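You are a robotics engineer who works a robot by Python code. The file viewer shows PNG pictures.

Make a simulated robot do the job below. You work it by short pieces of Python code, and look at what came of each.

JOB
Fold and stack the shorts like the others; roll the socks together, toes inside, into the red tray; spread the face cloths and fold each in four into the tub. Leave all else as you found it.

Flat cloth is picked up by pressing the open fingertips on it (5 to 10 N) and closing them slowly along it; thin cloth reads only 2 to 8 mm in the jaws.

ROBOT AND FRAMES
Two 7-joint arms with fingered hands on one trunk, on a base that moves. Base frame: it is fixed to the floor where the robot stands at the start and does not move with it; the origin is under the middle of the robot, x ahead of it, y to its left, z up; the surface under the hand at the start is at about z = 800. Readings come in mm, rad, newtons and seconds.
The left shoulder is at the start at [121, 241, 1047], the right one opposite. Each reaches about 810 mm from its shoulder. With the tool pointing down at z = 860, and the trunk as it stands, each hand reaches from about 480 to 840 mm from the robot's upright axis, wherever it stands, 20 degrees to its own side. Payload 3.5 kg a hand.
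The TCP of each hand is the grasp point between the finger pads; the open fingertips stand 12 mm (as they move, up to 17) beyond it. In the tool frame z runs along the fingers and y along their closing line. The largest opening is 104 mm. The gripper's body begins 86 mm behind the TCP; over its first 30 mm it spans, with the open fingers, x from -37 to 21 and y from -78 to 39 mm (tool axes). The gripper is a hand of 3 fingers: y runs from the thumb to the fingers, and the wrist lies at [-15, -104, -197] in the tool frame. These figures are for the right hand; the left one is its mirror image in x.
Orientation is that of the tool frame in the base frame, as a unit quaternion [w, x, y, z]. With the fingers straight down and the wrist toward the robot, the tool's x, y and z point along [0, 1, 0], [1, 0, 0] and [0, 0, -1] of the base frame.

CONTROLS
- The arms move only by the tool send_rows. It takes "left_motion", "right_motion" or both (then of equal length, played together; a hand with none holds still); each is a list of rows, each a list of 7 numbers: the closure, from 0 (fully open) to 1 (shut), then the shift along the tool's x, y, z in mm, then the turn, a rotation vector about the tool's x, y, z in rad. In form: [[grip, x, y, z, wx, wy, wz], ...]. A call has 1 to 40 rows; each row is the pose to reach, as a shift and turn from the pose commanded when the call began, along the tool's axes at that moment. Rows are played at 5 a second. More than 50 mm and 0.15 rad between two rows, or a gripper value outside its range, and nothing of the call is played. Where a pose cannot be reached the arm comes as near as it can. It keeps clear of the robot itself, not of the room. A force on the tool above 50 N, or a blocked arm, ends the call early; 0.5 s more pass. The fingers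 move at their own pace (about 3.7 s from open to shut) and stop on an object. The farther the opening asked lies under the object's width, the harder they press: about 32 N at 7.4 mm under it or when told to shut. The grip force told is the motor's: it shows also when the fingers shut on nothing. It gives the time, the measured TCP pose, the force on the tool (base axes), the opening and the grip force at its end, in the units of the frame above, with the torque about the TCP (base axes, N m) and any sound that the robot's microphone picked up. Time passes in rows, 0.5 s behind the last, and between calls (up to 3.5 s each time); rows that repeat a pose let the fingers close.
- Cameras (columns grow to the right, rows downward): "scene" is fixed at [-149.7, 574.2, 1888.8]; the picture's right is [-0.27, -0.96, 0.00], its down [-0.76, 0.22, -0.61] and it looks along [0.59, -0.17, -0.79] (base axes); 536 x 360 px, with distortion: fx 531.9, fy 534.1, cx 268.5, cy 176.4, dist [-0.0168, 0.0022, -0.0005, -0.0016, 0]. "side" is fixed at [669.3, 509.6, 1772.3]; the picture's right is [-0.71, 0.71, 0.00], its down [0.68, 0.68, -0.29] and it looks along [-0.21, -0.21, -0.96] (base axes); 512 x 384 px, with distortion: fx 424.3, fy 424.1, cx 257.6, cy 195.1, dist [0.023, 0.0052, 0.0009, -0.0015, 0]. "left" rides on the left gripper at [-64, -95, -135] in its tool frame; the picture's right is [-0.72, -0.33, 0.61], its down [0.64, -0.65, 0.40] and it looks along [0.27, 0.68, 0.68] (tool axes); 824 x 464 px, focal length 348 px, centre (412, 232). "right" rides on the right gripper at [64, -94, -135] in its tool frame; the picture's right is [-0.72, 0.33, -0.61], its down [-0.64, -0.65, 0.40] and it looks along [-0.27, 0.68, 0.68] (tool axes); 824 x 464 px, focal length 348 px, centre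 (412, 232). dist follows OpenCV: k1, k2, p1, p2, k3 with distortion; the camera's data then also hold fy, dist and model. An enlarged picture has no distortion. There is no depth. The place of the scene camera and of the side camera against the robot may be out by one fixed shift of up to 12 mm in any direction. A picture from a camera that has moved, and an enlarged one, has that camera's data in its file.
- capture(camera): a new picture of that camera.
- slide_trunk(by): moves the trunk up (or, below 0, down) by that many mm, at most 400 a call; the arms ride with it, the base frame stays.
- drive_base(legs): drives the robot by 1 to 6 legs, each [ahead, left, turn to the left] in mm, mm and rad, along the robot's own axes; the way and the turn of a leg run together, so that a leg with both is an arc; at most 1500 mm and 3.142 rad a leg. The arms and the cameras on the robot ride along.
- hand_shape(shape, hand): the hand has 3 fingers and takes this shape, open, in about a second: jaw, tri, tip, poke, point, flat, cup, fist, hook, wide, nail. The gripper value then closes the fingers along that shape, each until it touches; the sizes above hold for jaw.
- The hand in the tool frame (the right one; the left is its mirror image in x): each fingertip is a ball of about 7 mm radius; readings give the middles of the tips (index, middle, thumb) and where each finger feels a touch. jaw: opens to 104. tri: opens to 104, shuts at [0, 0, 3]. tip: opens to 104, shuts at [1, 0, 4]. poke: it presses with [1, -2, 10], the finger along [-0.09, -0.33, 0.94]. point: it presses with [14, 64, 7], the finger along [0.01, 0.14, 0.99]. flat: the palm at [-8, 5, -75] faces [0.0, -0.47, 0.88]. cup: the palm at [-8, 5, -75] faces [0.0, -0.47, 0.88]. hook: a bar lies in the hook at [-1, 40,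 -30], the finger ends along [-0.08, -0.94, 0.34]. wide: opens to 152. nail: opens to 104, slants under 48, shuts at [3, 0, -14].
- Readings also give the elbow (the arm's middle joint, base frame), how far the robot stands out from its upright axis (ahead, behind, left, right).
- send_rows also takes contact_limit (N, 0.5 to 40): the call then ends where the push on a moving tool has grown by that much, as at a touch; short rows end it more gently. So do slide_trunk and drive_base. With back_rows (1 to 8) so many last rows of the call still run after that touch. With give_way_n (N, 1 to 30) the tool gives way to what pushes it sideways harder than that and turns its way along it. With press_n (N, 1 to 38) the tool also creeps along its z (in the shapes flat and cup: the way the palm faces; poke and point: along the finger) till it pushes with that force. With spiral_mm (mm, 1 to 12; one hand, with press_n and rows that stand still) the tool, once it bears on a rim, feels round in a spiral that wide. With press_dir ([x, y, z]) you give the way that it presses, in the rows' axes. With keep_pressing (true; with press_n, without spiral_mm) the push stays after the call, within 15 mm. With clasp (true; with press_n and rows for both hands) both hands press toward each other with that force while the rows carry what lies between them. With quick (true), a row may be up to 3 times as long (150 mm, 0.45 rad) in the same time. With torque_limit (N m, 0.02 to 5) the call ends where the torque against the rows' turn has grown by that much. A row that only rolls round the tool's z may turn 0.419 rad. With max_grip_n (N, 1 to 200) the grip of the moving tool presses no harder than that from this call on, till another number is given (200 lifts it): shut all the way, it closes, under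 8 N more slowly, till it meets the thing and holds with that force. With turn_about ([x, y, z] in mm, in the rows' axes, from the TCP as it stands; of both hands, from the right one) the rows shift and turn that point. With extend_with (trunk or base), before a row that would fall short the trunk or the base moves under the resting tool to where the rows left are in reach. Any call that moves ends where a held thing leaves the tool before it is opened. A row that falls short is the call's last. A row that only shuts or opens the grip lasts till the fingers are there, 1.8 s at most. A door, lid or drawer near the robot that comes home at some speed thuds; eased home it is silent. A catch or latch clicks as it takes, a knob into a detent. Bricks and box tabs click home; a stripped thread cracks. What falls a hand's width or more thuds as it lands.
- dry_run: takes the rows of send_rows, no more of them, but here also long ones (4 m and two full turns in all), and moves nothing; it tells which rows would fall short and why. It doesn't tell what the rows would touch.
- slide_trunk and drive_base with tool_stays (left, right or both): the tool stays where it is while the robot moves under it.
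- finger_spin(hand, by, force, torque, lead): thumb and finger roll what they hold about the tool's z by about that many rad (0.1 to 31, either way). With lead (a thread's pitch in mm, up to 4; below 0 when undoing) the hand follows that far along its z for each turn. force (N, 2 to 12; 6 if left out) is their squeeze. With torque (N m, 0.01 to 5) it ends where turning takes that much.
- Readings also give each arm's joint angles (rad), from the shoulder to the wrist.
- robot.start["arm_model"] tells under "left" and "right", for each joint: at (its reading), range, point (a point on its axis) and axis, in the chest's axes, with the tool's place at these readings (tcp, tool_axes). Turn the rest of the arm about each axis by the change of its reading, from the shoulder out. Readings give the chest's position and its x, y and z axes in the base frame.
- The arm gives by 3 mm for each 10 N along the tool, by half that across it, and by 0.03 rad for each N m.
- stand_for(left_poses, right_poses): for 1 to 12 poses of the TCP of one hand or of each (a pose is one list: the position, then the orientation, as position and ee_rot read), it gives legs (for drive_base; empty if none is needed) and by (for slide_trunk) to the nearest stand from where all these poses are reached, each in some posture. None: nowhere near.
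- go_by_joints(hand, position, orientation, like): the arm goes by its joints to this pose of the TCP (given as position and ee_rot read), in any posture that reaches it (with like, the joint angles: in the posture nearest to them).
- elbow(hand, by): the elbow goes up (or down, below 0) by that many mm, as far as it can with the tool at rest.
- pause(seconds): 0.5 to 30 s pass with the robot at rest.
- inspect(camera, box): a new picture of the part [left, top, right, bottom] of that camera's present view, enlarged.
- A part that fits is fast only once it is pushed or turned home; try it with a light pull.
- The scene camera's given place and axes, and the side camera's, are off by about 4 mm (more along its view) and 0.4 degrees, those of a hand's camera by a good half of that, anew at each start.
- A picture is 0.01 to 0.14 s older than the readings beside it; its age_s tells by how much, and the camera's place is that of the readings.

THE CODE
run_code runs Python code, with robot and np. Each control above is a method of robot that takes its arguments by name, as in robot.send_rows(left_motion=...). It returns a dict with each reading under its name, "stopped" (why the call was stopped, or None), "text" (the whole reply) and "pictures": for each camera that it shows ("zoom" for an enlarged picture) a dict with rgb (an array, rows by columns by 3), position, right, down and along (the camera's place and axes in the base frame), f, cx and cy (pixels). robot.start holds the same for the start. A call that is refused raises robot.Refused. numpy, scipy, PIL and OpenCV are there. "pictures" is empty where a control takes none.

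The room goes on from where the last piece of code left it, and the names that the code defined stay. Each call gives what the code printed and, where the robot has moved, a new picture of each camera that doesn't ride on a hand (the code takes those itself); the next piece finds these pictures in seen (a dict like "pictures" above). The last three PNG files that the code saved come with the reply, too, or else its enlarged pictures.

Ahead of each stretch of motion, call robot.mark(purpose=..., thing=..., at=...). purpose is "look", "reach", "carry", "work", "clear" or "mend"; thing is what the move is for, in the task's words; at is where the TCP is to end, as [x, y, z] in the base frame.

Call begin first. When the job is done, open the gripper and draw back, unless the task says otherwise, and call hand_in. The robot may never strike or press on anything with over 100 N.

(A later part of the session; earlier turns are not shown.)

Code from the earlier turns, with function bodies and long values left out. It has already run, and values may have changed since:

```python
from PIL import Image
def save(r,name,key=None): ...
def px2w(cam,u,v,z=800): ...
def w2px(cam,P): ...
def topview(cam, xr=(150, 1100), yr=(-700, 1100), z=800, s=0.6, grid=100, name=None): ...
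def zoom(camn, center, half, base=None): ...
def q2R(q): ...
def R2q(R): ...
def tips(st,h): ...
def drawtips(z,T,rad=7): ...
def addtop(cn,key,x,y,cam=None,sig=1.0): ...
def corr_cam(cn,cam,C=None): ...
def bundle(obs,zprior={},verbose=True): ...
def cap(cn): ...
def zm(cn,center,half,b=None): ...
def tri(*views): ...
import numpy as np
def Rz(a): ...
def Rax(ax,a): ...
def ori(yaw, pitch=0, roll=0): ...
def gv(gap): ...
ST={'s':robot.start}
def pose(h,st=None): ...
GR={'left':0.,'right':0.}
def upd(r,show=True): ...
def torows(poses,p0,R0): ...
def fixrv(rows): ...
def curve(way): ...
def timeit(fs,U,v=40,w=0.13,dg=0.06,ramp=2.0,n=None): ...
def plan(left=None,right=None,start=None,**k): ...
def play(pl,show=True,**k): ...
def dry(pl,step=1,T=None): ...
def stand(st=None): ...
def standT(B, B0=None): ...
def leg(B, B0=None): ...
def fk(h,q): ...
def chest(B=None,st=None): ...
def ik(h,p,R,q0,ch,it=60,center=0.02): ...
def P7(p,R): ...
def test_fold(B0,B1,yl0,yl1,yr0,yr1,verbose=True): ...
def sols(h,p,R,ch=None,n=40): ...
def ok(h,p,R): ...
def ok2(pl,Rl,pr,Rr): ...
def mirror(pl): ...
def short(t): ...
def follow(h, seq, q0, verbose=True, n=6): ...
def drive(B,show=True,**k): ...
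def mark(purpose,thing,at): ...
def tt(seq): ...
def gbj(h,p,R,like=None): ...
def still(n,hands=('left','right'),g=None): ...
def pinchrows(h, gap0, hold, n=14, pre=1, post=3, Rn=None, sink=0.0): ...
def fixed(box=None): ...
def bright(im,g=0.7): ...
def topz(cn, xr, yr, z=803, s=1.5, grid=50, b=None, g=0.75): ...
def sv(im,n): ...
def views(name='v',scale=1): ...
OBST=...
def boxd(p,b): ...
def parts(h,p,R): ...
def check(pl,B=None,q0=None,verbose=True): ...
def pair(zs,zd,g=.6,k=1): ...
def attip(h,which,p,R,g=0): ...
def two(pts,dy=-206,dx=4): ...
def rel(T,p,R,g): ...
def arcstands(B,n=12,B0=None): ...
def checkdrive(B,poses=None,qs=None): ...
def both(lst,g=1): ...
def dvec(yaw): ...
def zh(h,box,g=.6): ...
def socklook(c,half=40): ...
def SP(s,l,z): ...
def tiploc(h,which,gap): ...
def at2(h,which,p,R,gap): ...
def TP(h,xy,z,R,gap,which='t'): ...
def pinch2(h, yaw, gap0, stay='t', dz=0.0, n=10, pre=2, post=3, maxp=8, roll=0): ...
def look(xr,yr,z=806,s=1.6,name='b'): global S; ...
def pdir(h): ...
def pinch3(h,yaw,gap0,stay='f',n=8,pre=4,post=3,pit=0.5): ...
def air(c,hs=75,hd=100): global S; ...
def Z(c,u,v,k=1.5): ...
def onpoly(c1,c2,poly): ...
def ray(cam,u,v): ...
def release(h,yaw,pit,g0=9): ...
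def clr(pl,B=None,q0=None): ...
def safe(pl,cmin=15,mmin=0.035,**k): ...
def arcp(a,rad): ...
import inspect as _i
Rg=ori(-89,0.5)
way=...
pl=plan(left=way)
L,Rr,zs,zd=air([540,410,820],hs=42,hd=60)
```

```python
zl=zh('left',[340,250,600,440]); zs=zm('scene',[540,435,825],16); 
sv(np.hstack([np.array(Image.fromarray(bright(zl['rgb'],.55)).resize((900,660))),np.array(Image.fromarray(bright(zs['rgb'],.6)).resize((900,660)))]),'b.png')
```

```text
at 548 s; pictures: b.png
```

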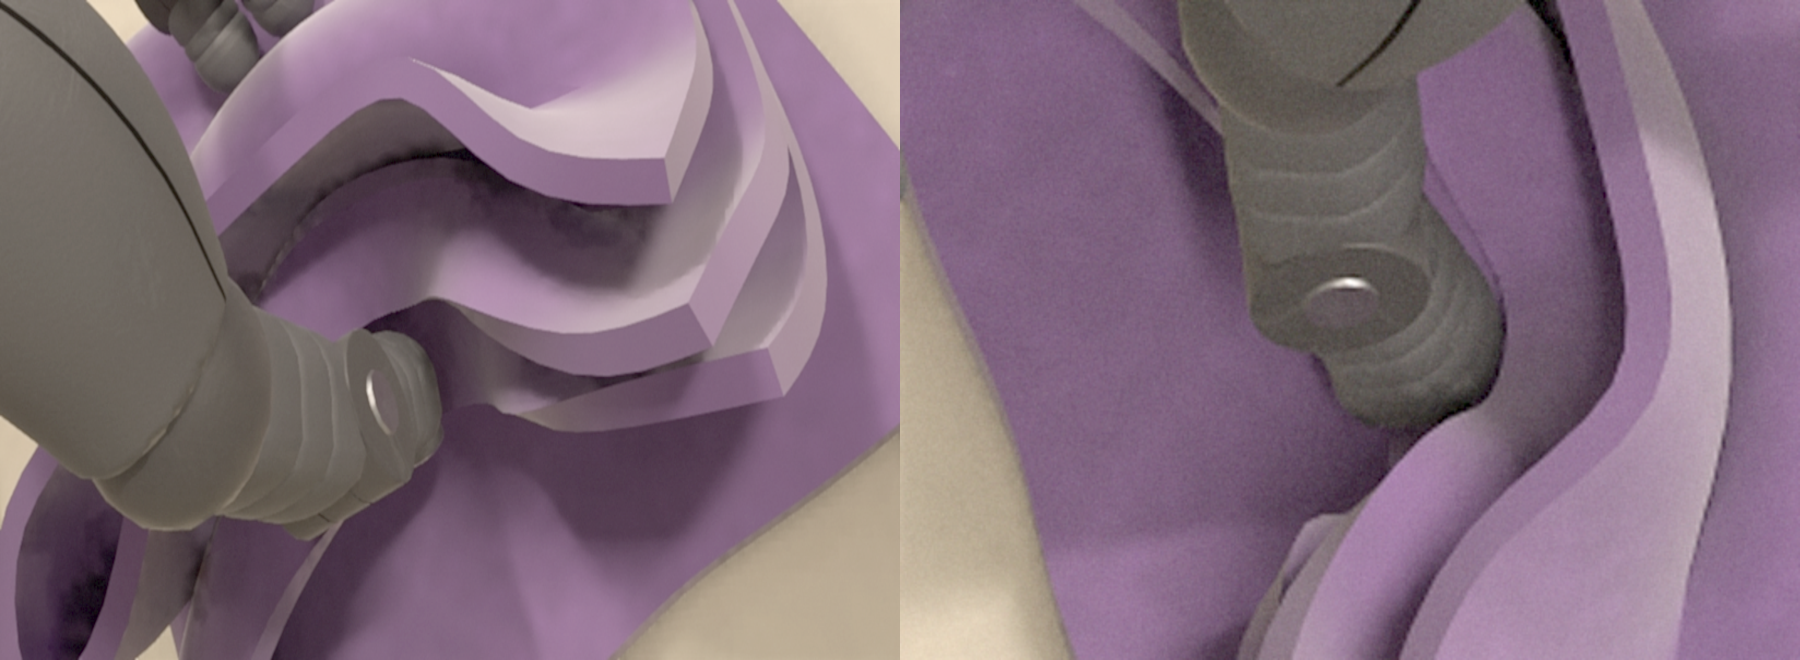

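```python
p,R=pose('left'); f=p+R@tiploc('left','f',84); print(f)
pl={'left':[at2('left','f',f+[0,0,dz],ori(-89,pt),g) for g,pt,dz in[(88,0.5,0),(93,0.8,0),(98,1,0),(104,1.2,0),(104,1.2,0),(104,1.2,0)]]}
mark('mend','purple face cloth: draw the edges out again',pl['left'][-1][0])
r=safe(pl); print(tips(ST['s'],'left').round(1))
look((420,680),(240,560),z=812,s=2.2,name='c'); L,Rr,zs,zd=air([540,410,820],hs=42,hd=60)
```

```text
[543.7835284  347.3589497  821.90617685]
t 550.1 stopped: None base [15.4, 197.2, -0.002]
  left [540.7, 406.7, 822.5] F [0.2, -0.3, 1.3] gap 94.3 gf 0.0 q [1.45, 0.94, -1.12, 1.68, 1.87, -1.29, -0.92]
  right [495.0, -45.1, 909.6] F [0.1, -0.2, 0.3] gap 66.9 gf 0.0 q [2.39, 1.31, -1.96, 2.29, 1.46, -0.96, 0.5]
   > left joints allow a turn about the tool's z of: [2.269, -3.84]
[[535.4 344.6 823.2]
 [552.8 339.  822.2]
 [540.5 467.1 820.8]]
at 554 s; pictures: scene, side, c.png, a.png, b.png
```

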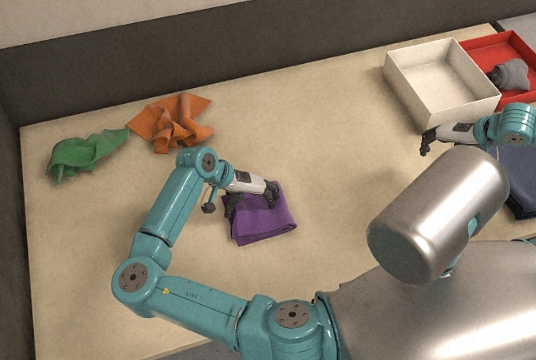

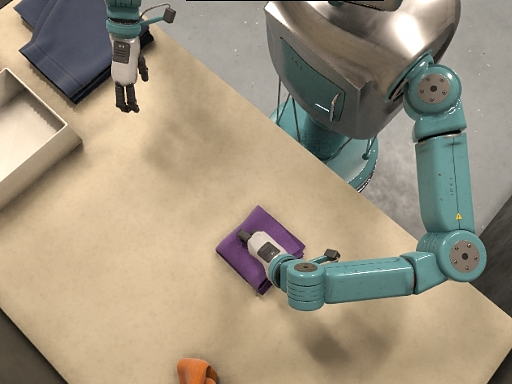

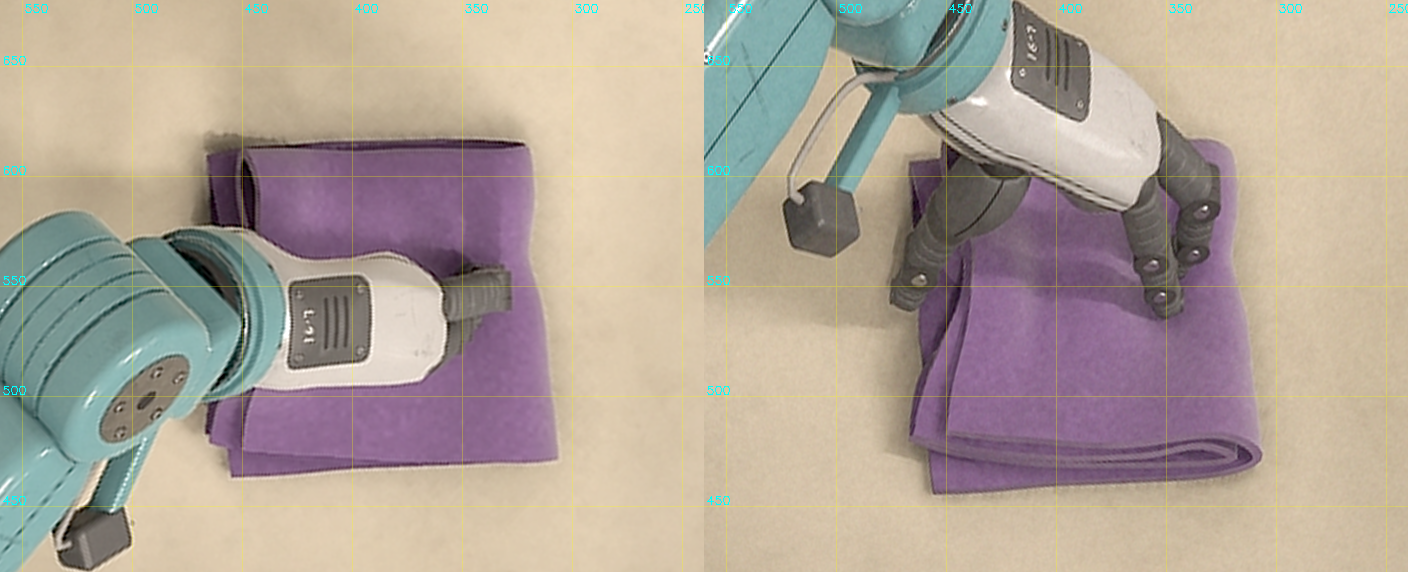

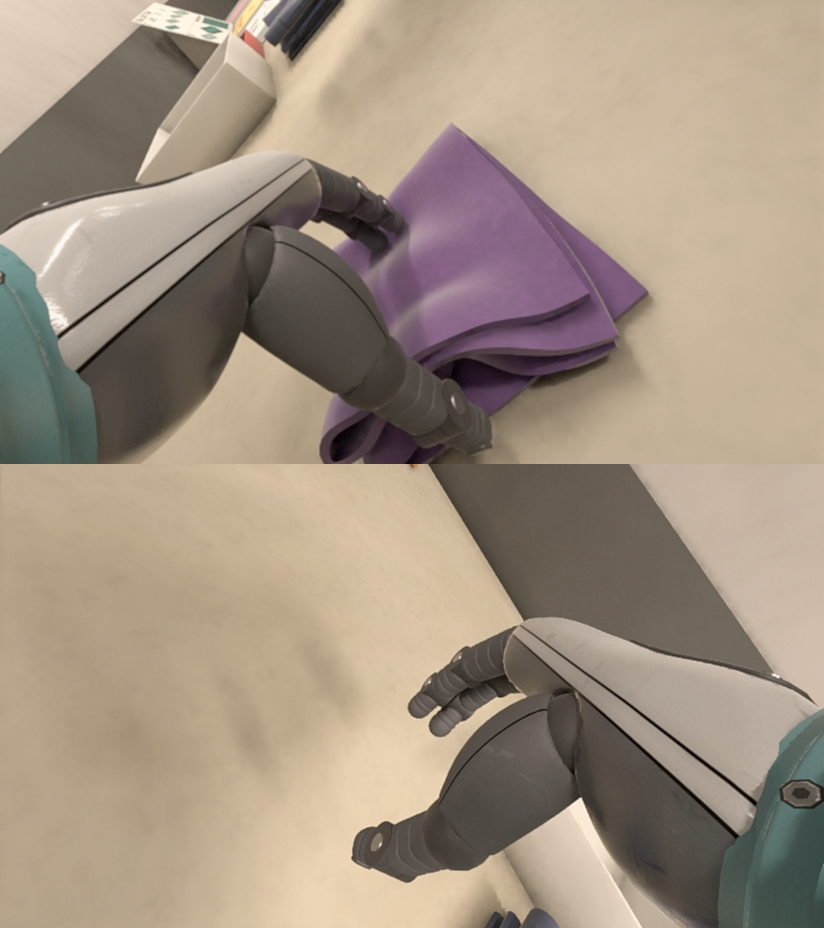

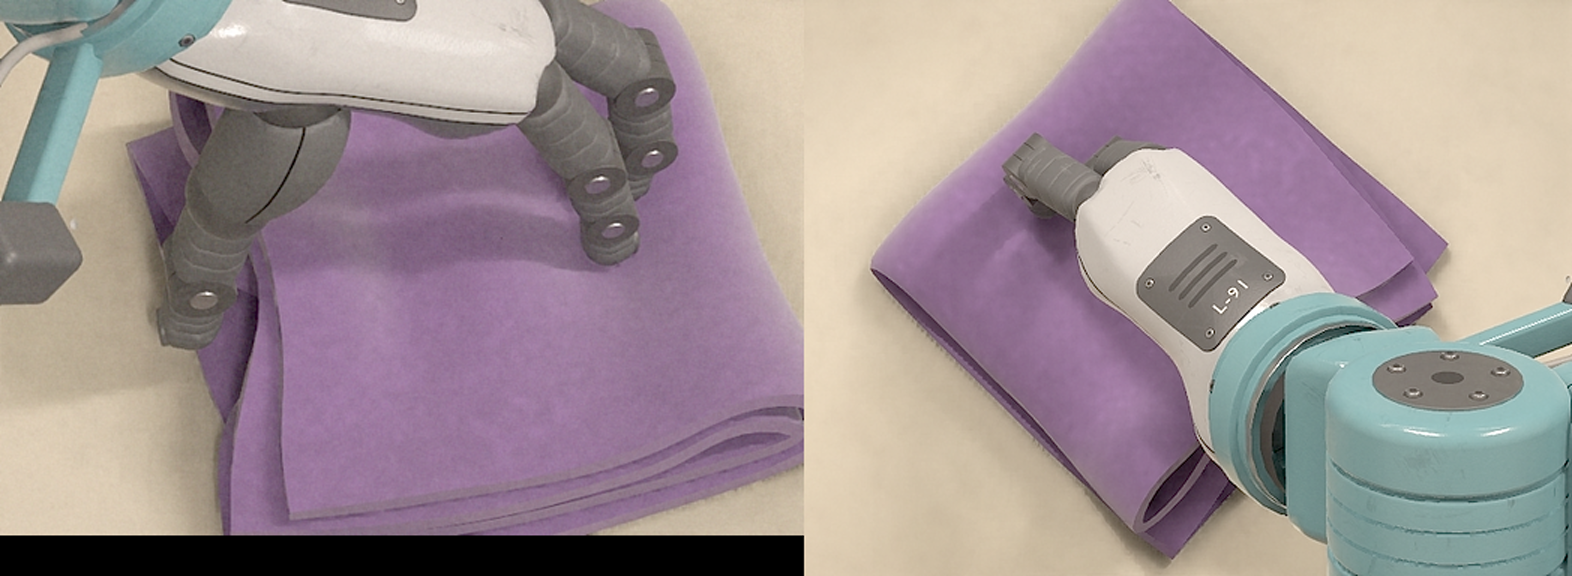

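```python
Rg=ori(1,0.5)
way=[(np.array([541,406,850.]),ori(-88,1),gv(100)),(np.array([541,398,872.]),ori(-60,1),gv(90)),(np.array([540,388,868.]),ori(-12,0.5),gv(84)),(np.array([540,386,850.]),Rg,gv(84)),(np.array([540,386,838.]),Rg,gv(84))]
pl=plan(left=way); check(pl); mark('reach','purple face cloth: pinch the folded packet',[540,386,822]); r=safe(pl)
print(tips(ST['s'],'left').round(1))
look((420,680),(240,560),z=812,s=2.2,name='c'); L,Rr,zs,zd=air([540,390,820],hs=42,hd=60)
```

```text
left clearance (89, 'palm', 'table', 0) joint margin (np.float64(0.27), 4, 12) ikerr 0 q_end [ 1.54  0.91 -1.28  2.24  0.82 -1.54  1.28]
t 558.2 stopped: None base [15.4, 197.2, -0.002]
  left [540.5, 386.5, 837.4] F [0.1, 1.2, 0.6] gap 81.2 gf 0.1 q [1.53, 0.9, -1.26, 2.24, 0.82, -1.54, 1.27]
  right [495.1, -45.0, 909.5] F [0.1, -0.4, 0.2] gap 66.9 gf 0.0 q [2.39, 1.31, -1.96, 2.29, 1.46, -0.96, 0.5]
   > left joints allow a turn about the tool's z of: [4.014, -1.745]
[[587.  380.9 831.9]
 [586.4 398.5 833.4]
 [499.6 386.  833. ]]
at 558 s; pictures: scene, side, c.png, a.png, b.png
```

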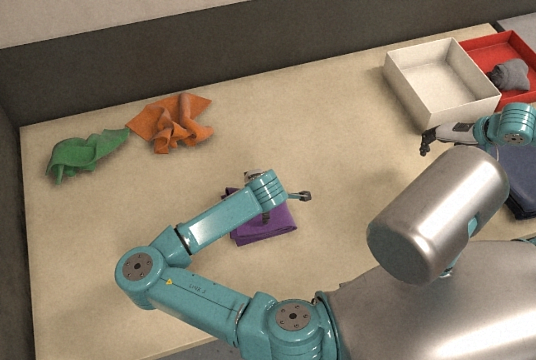

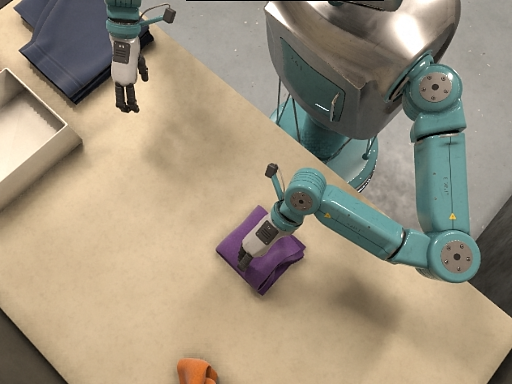

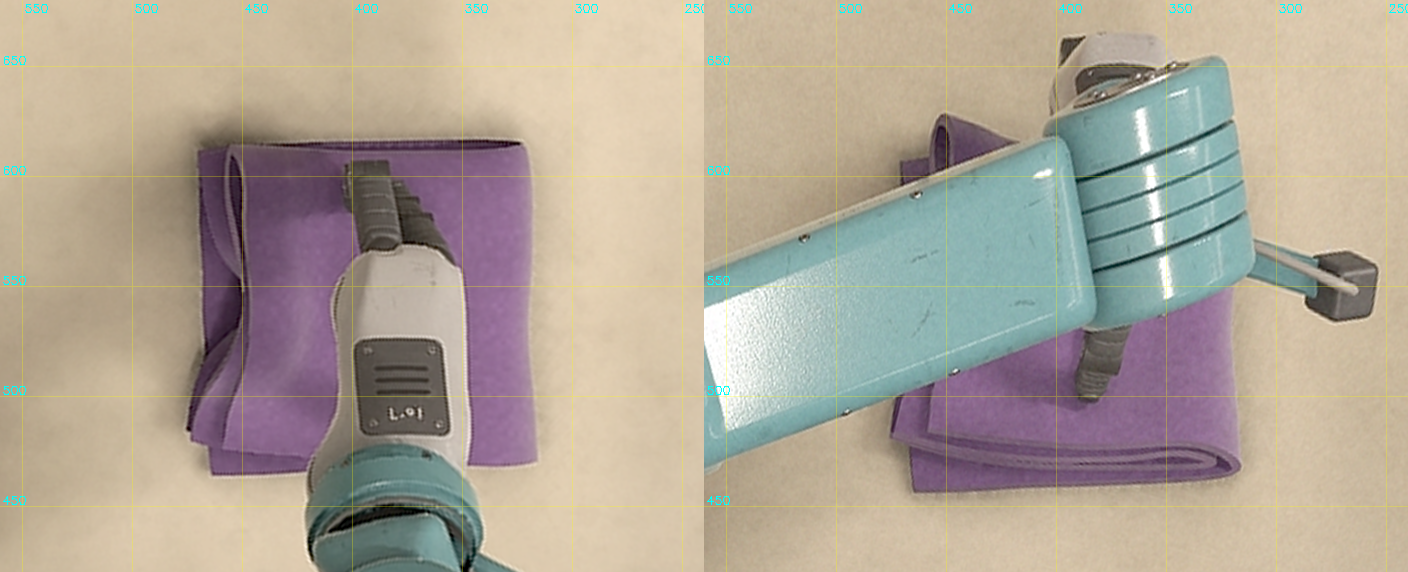

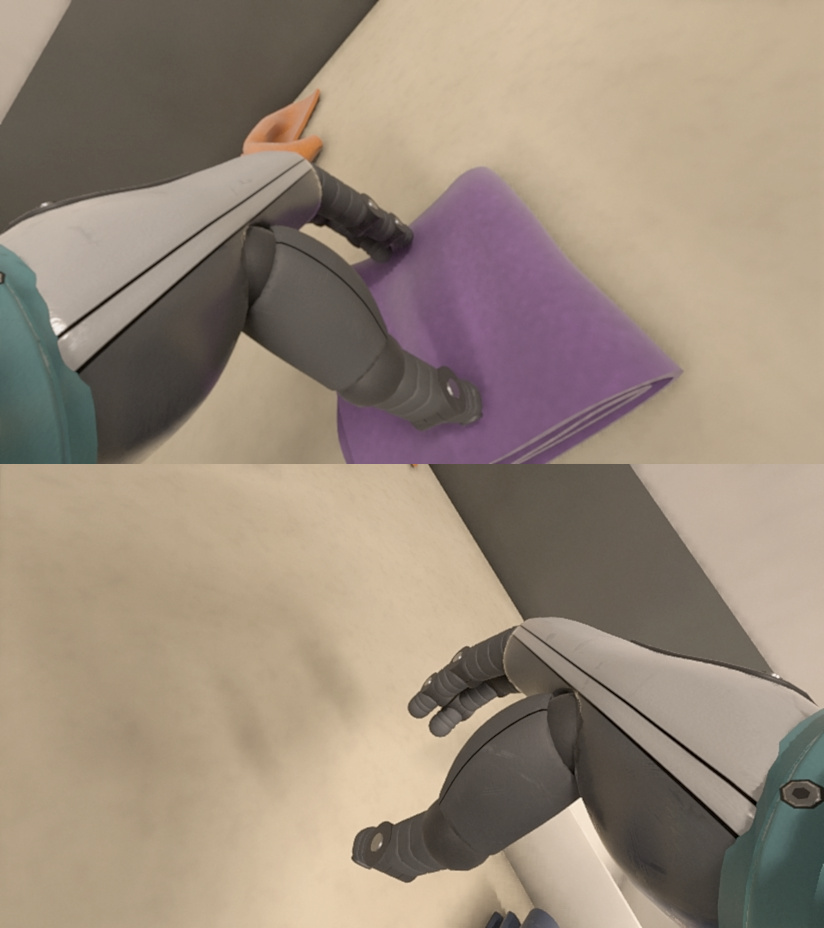

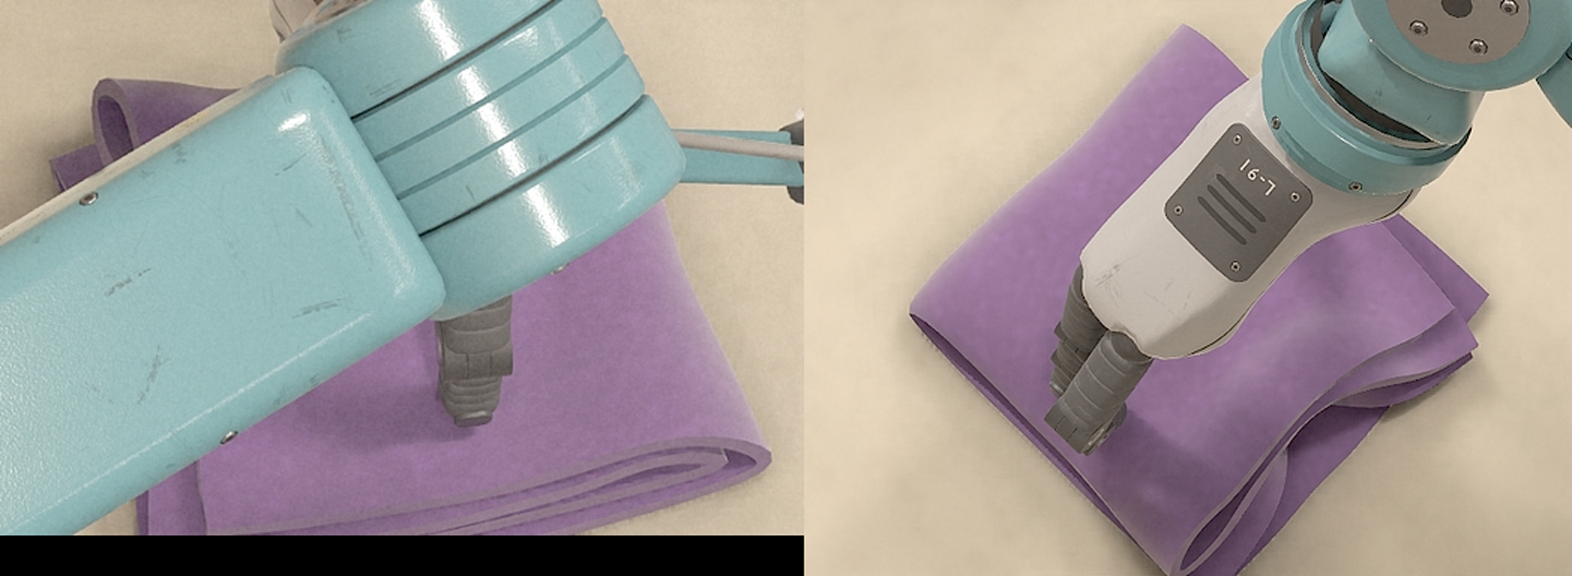

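```python
pl=plan(left=[(np.array([541,390,828.]),ori(1,0.3),gv(84))]); r=safe(pl,show=False)
pl={'left':pinch3('left',1,84,'c',n=14,pre=3,post=3,pit=0.3)}
r=play(pl,press_n=8,press_dir=pdir('left'),max_grip_n=18)
p,R=pose('left')
pl=plan(left=[(p+[0,0,20],R,1.0),(p+[0,-4,62],R,1.0)],v=12); mark('carry','purple face cloth to the tub',[785,-211,826]); r=safe(pl)
L,Rr,zs,zd=air([540,390,860],hs=50,hd=70)
```

```text
t 566.3 stopped: None base [15.4, 197.2, -0.002]
  left [541.4, 389.3, 824.1] F [1.5, 1.2, 9.0] gap 23.2 gf 18.0 q [1.5, 0.91, -1.28, 2.23, 0.78, -1.52, 1.28]
  right [494.7, -45.1, 909.7] F [0.1, -0.3, 0.3] gap 66.9 gf 0.0 q [2.39, 1.31, -1.96, 2.29, 1.46, -0.96, 0.5]
   > left joints allow a turn about the tool's z of: [4.014, -1.745]
t 568.4 stopped: None base [15.4, 197.2, -0.002]
  left [540.3, 386.5, 882.9] F [0.9, 0.8, -0.9] gap 18.9 gf 18.0 q [1.61, 0.88, -1.18, 2.23, 0.94, -1.64, 1.24]
  right [495.1, -45.0, 909.5] F [0.0, -0.4, 0.1] gap 66.9 gf 0.0 q [2.39, 1.31, -1.96, 2.29, 1.46, -0.96, 0.5]
   > left joints allow a turn about the tool's z of: [3.84, -2.269]
at 569 s; pictures: scene, side, a.png, b.png
```

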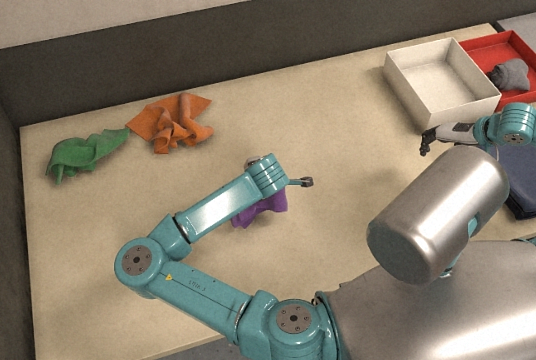

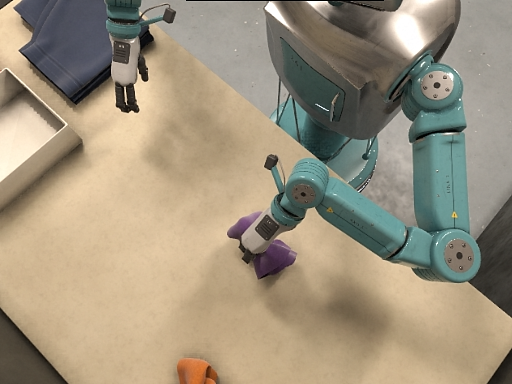

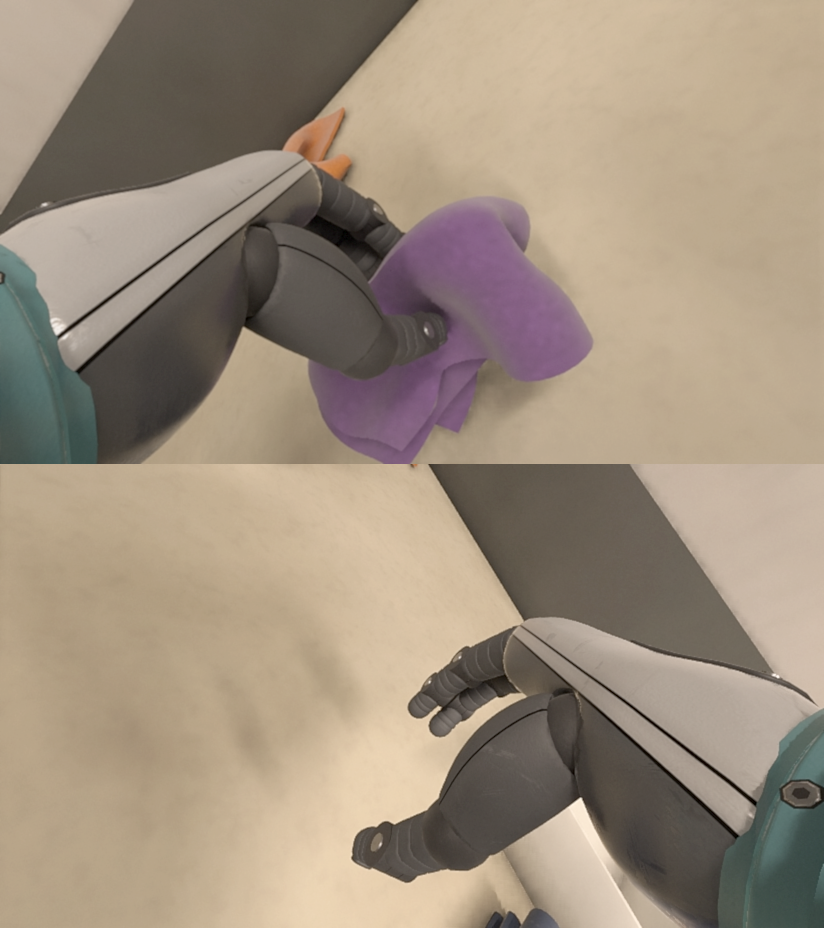

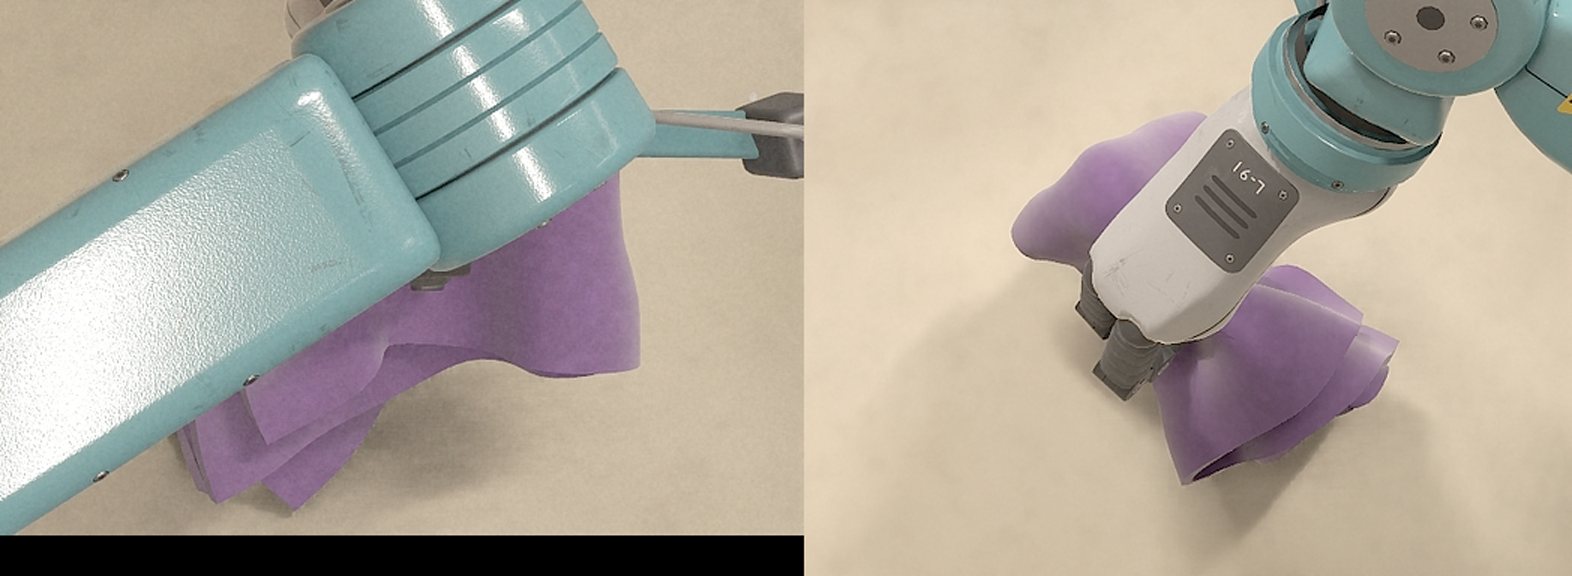

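```python
BT=(26,-80,-22)
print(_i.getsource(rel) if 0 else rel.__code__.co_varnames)
R_,t_=standT(BT,stand())   # maps poses at BT to poses at the present stand
pT=R_@np.array([786,-211,990.])+t_; RT=R_@ori(2.8,0)
print(pT, np.degrees(np.arctan2(RT[1,1],RT[0,1])))
p,R=pose('left')
pl=plan(left=[(p+[20,-2,55],ori(4,0),1.0),((p+pT)/2+[20,0,45],ori(14,0),1.0),(pT,RT,1.0)],v=25)
q=check(pl); print(len(pl['left']))
checkdrive(BT,poses={'left':(pT,RT),'right':pose('right')},qs={'left':q['left'],'right':ST['s']['right_joint angles']})
```

```text
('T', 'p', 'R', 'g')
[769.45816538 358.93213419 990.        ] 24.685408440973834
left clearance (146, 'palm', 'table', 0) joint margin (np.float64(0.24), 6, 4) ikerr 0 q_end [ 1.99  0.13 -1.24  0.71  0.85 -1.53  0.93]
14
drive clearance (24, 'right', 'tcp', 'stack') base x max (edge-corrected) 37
at 569 s; pictures: none, as the robot has not moved
```

```python
pr,Rr_=pose('right')
pl=plan(left=[(p+[20,-2,55],ori(4,0),1.0),((p+pT)/2+[20,0,45],ori(14,0),1.0),(pT,RT,1.0)],right=[(pr+[0,0,60],Rr_,GR['right'])],v=25)
mark('carry','purple face cloth to the tub',[786,-211,826]); r=safe(pl,show=False)
r=drive(BT)
L,Rr,zs,zd=air([786,-211,900],hs=60,hd=80)
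```

```text
t 574.3 stopped: None base [18.8, -76.5, -0.395]
  left [783.7, -216.3, 990.0] F [0.7, 0.8, -0.3] gap 17.9 gf 18.1 q [1.98, 0.14, -1.22, 0.72, 0.84, -1.52, 0.93]
  right [376.9, -485.1, 969.8] F [-0.1, -0.8, 0.1] gap 66.9 gf 0.0 q [2.53, 1.26, -1.91, 2.22, 1.65, -1.07, 0.44]
at 575 s; pictures: scene, side, a.png, b.png
```

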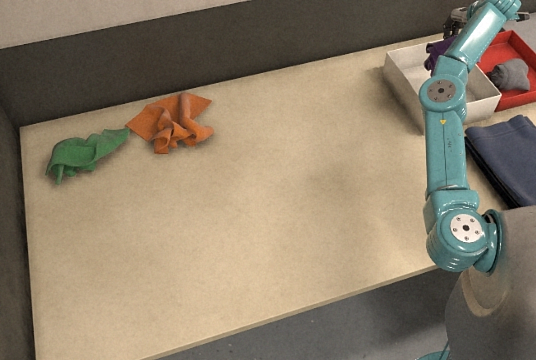

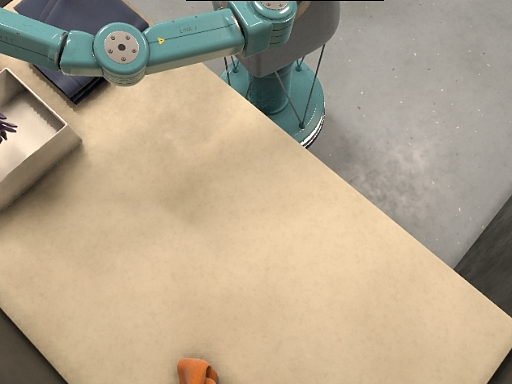

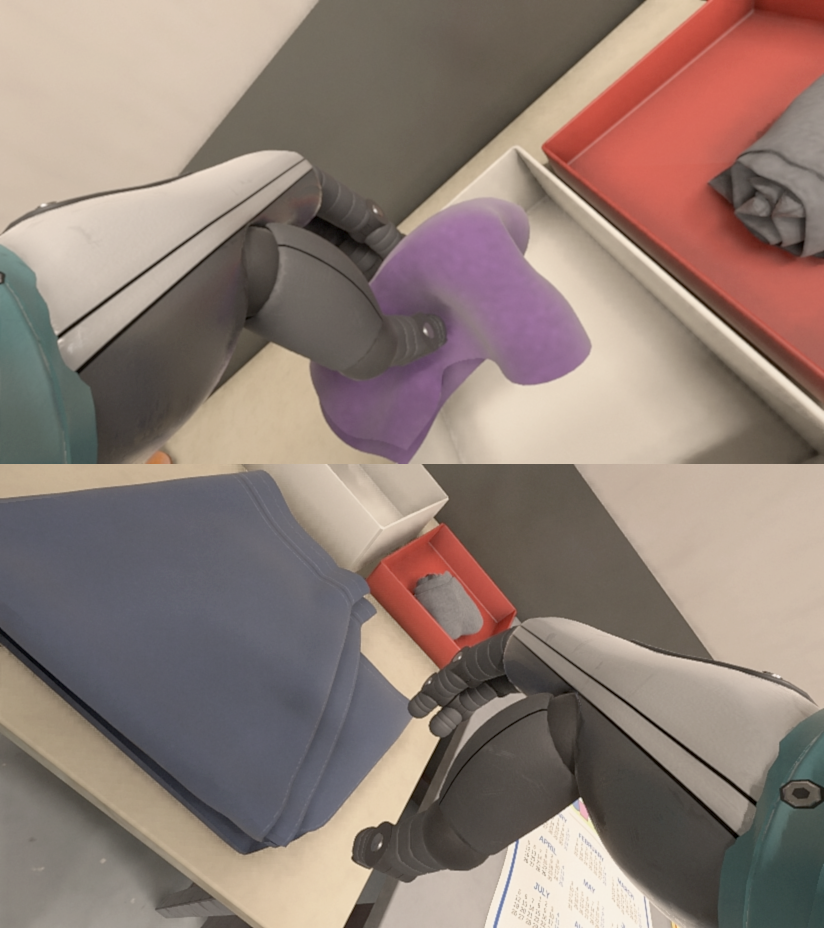

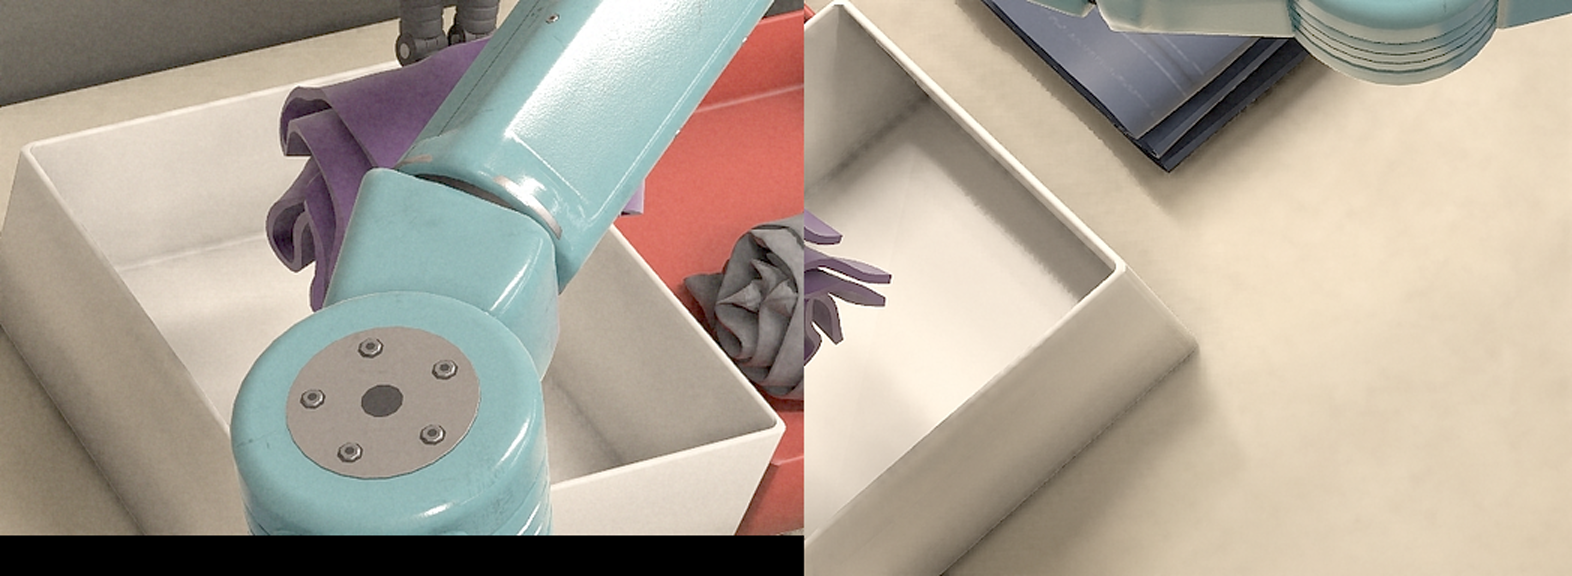

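```python
zd=corr_cam('side',robot.inspect(camera='side',box=[0,95,80,155])['pictures']['zoom'])
zl=zh('left',[280,250,660,464])
sv(np.hstack([np.array(Image.fromarray(bright(zd['rgb'],.7)).resize((800,600))),np.array(Image.fromarray(bright(zl['rgb'],.6)).resize((1065,600)))]),'b.png')
print(zd['rgb'].shape)
p,R=pose('left')
for nm,off in [('c',(0,0,0)),('a',(-40,70,-40)),('b',(-20,40,-90)),('d',(10,30,-130))]: print(nm,w2px(zd,[p+off])*800/zd['rgb'].shape[1])
```

```text
(384, 512, 3)
c [[-343.24684223  127.13316382]]
a [[124.9516192  308.85374661]]
b [[ 94.81473196 379.11359425]]
d [[ 58.22003912 508.4215992 ]]
at 575 s; pictures: b.png
```

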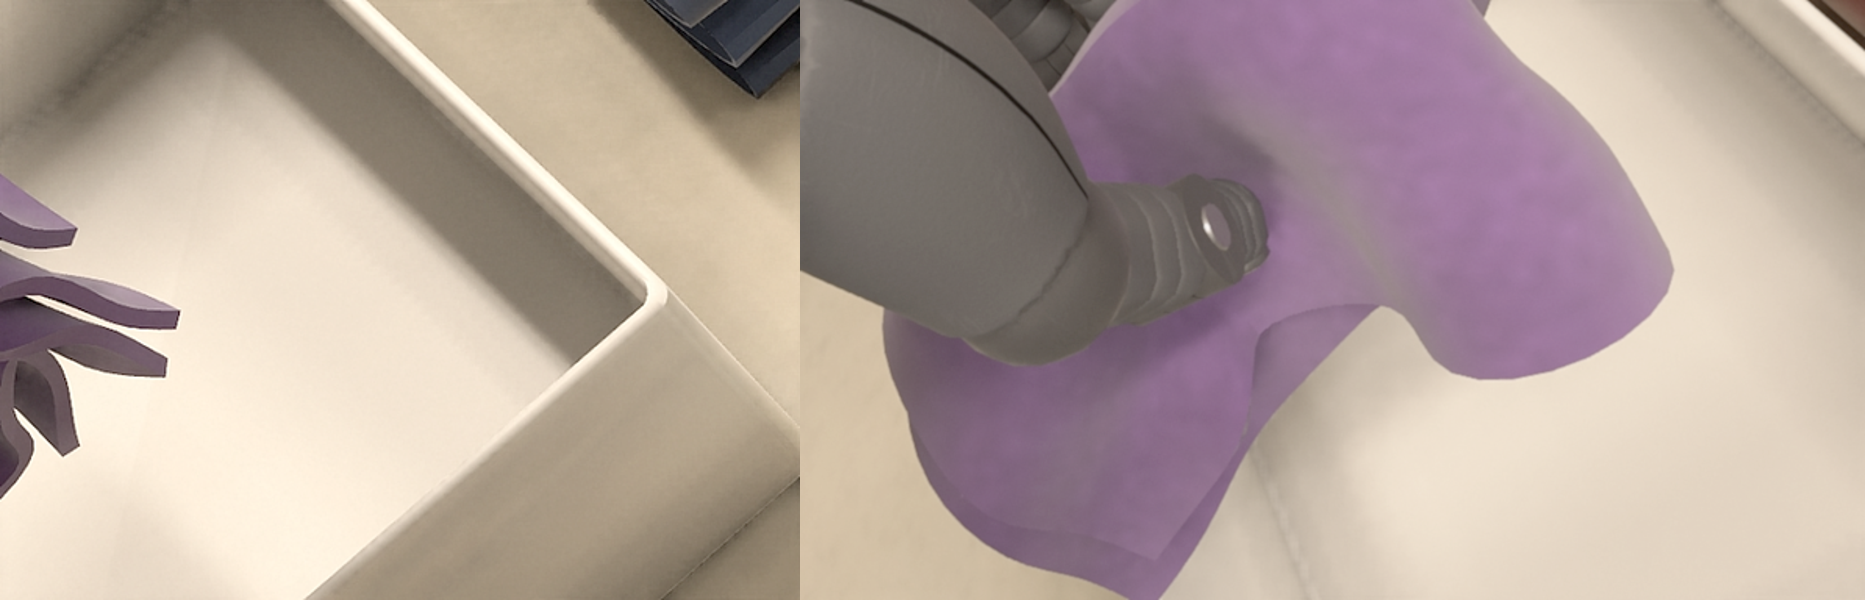

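```python
Rt=ori(2.8,0)
way=[(np.array(p_,float),Rt,1.0) for p_ in[(752,-200,945),(745,-197,912),(762,-204,890),(790,-216,868),(795,-220,848),(793,-220,832)]]
pl=plan(left=way,v=14); print(len(pl['left'])); 
tub=OBST.pop('tub'); OBST.update({'tubN':([655,-326,800],[672,-96,892]),'tubF':([908,-326,800],[925,-96,892]),'tubL':([655,-110,800],[925,-96,892]),'tubR':([655,-326,800],[925,-312,892])})
check(pl); mark('carry','purple face cloth into the tub',way[-1][0]); r=safe(pl,cmin=5)
L,Rr,zs,zd=air([790,-211,850],hs=55,hd=70)
```

```text
17
left clearance (51, 'cam', 'tubR', 16) joint margin (np.float64(0.38), 6, 4) ikerr 0 q_end [ 1.71  0.17 -1.3   0.78  0.74 -1.31  1.08]
t 578.9 stopped: None base [18.8, -76.8, -0.395]
  left [793.7, -220.8, 834.7] F [1.1, 1.5, 5.5] gap 17.9 gf 17.6 q [1.7, 0.17, -1.25, 0.79, 0.7, -1.32, 1.07]
  right [376.5, -485.6, 969.8] F [-0.2, -0.5, 0.4] gap 66.9 gf 0.1 q [2.53, 1.26, -1.91, 2.22, 1.65, -1.07, 0.44]
   > left joints allow a turn about the tool's z of: [1.047, -0.349]
at 579 s; pictures: scene, side, a.png, b.png
```

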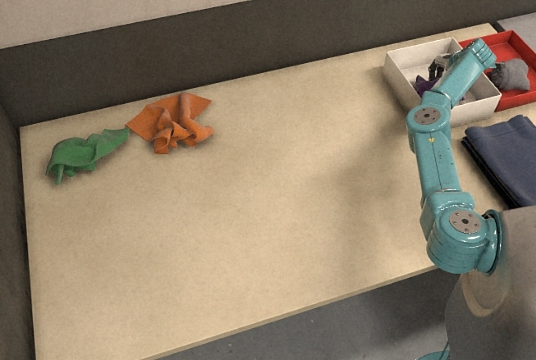

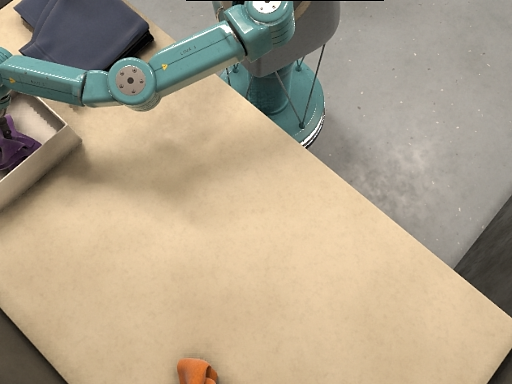

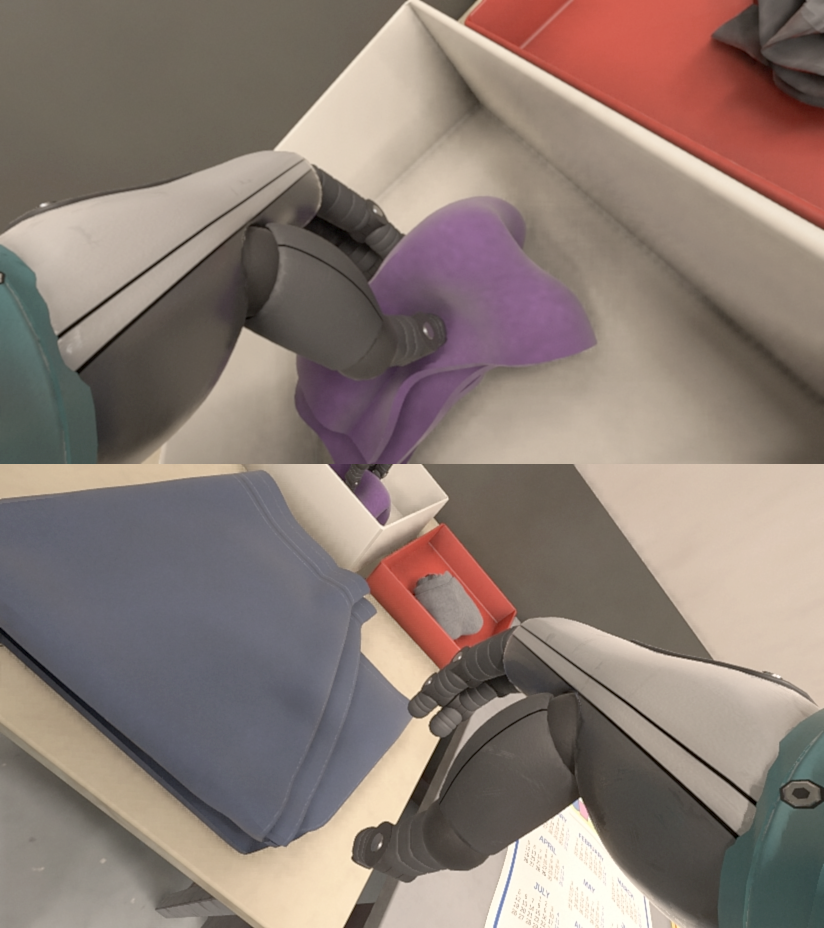

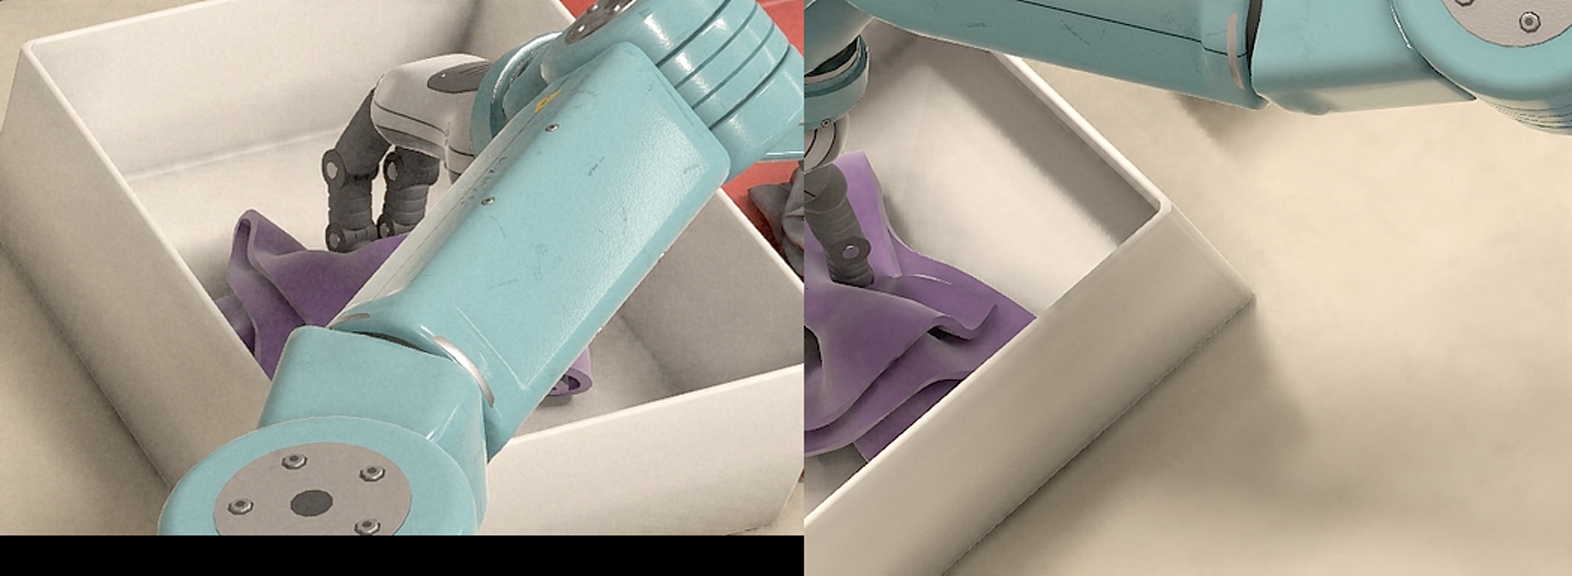

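```python
p,R=pose('left')
pl={'left':[(p,R,gv(g)) for g in [24,28,33,39,45,51,57,63,69,75,81,86,90,90]]}
mark('work','purple face cloth: flatten it in the tub',p+[0,0,-6])
r=play(pl,press_n=5,press_dir=pdir('left')); print(tips(ST['s'],'left').round(1))
L,Rr,zs,zd=air([790,-211,850],hs=55,hd=70)
```

```text
t 584.7 stopped: None base [18.8, -76.8, -0.395]
  left [792.8, -221.0, 830.0] F [1.7, 0.3, 4.0] gap 86.7 gf 1.0 q [1.69, 0.17, -1.25, 0.78, 0.7, -1.32, 1.07]
  right [376.6, -485.7, 969.8] F [-0.3, -0.6, 0.2] gap 66.9 gf 0.1 q [2.53, 1.26, -1.91, 2.22, 1.65, -1.07, 0.44]
   > left joints allow a turn about the tool's z of: [1.047, -0.349]
[[ 840.6 -225.5  825.8]
 [ 839.2 -207.7  826.2]
 [ 743.6 -223.7  825.2]]
at 585 s; pictures: scene, side, a.png, b.png
```

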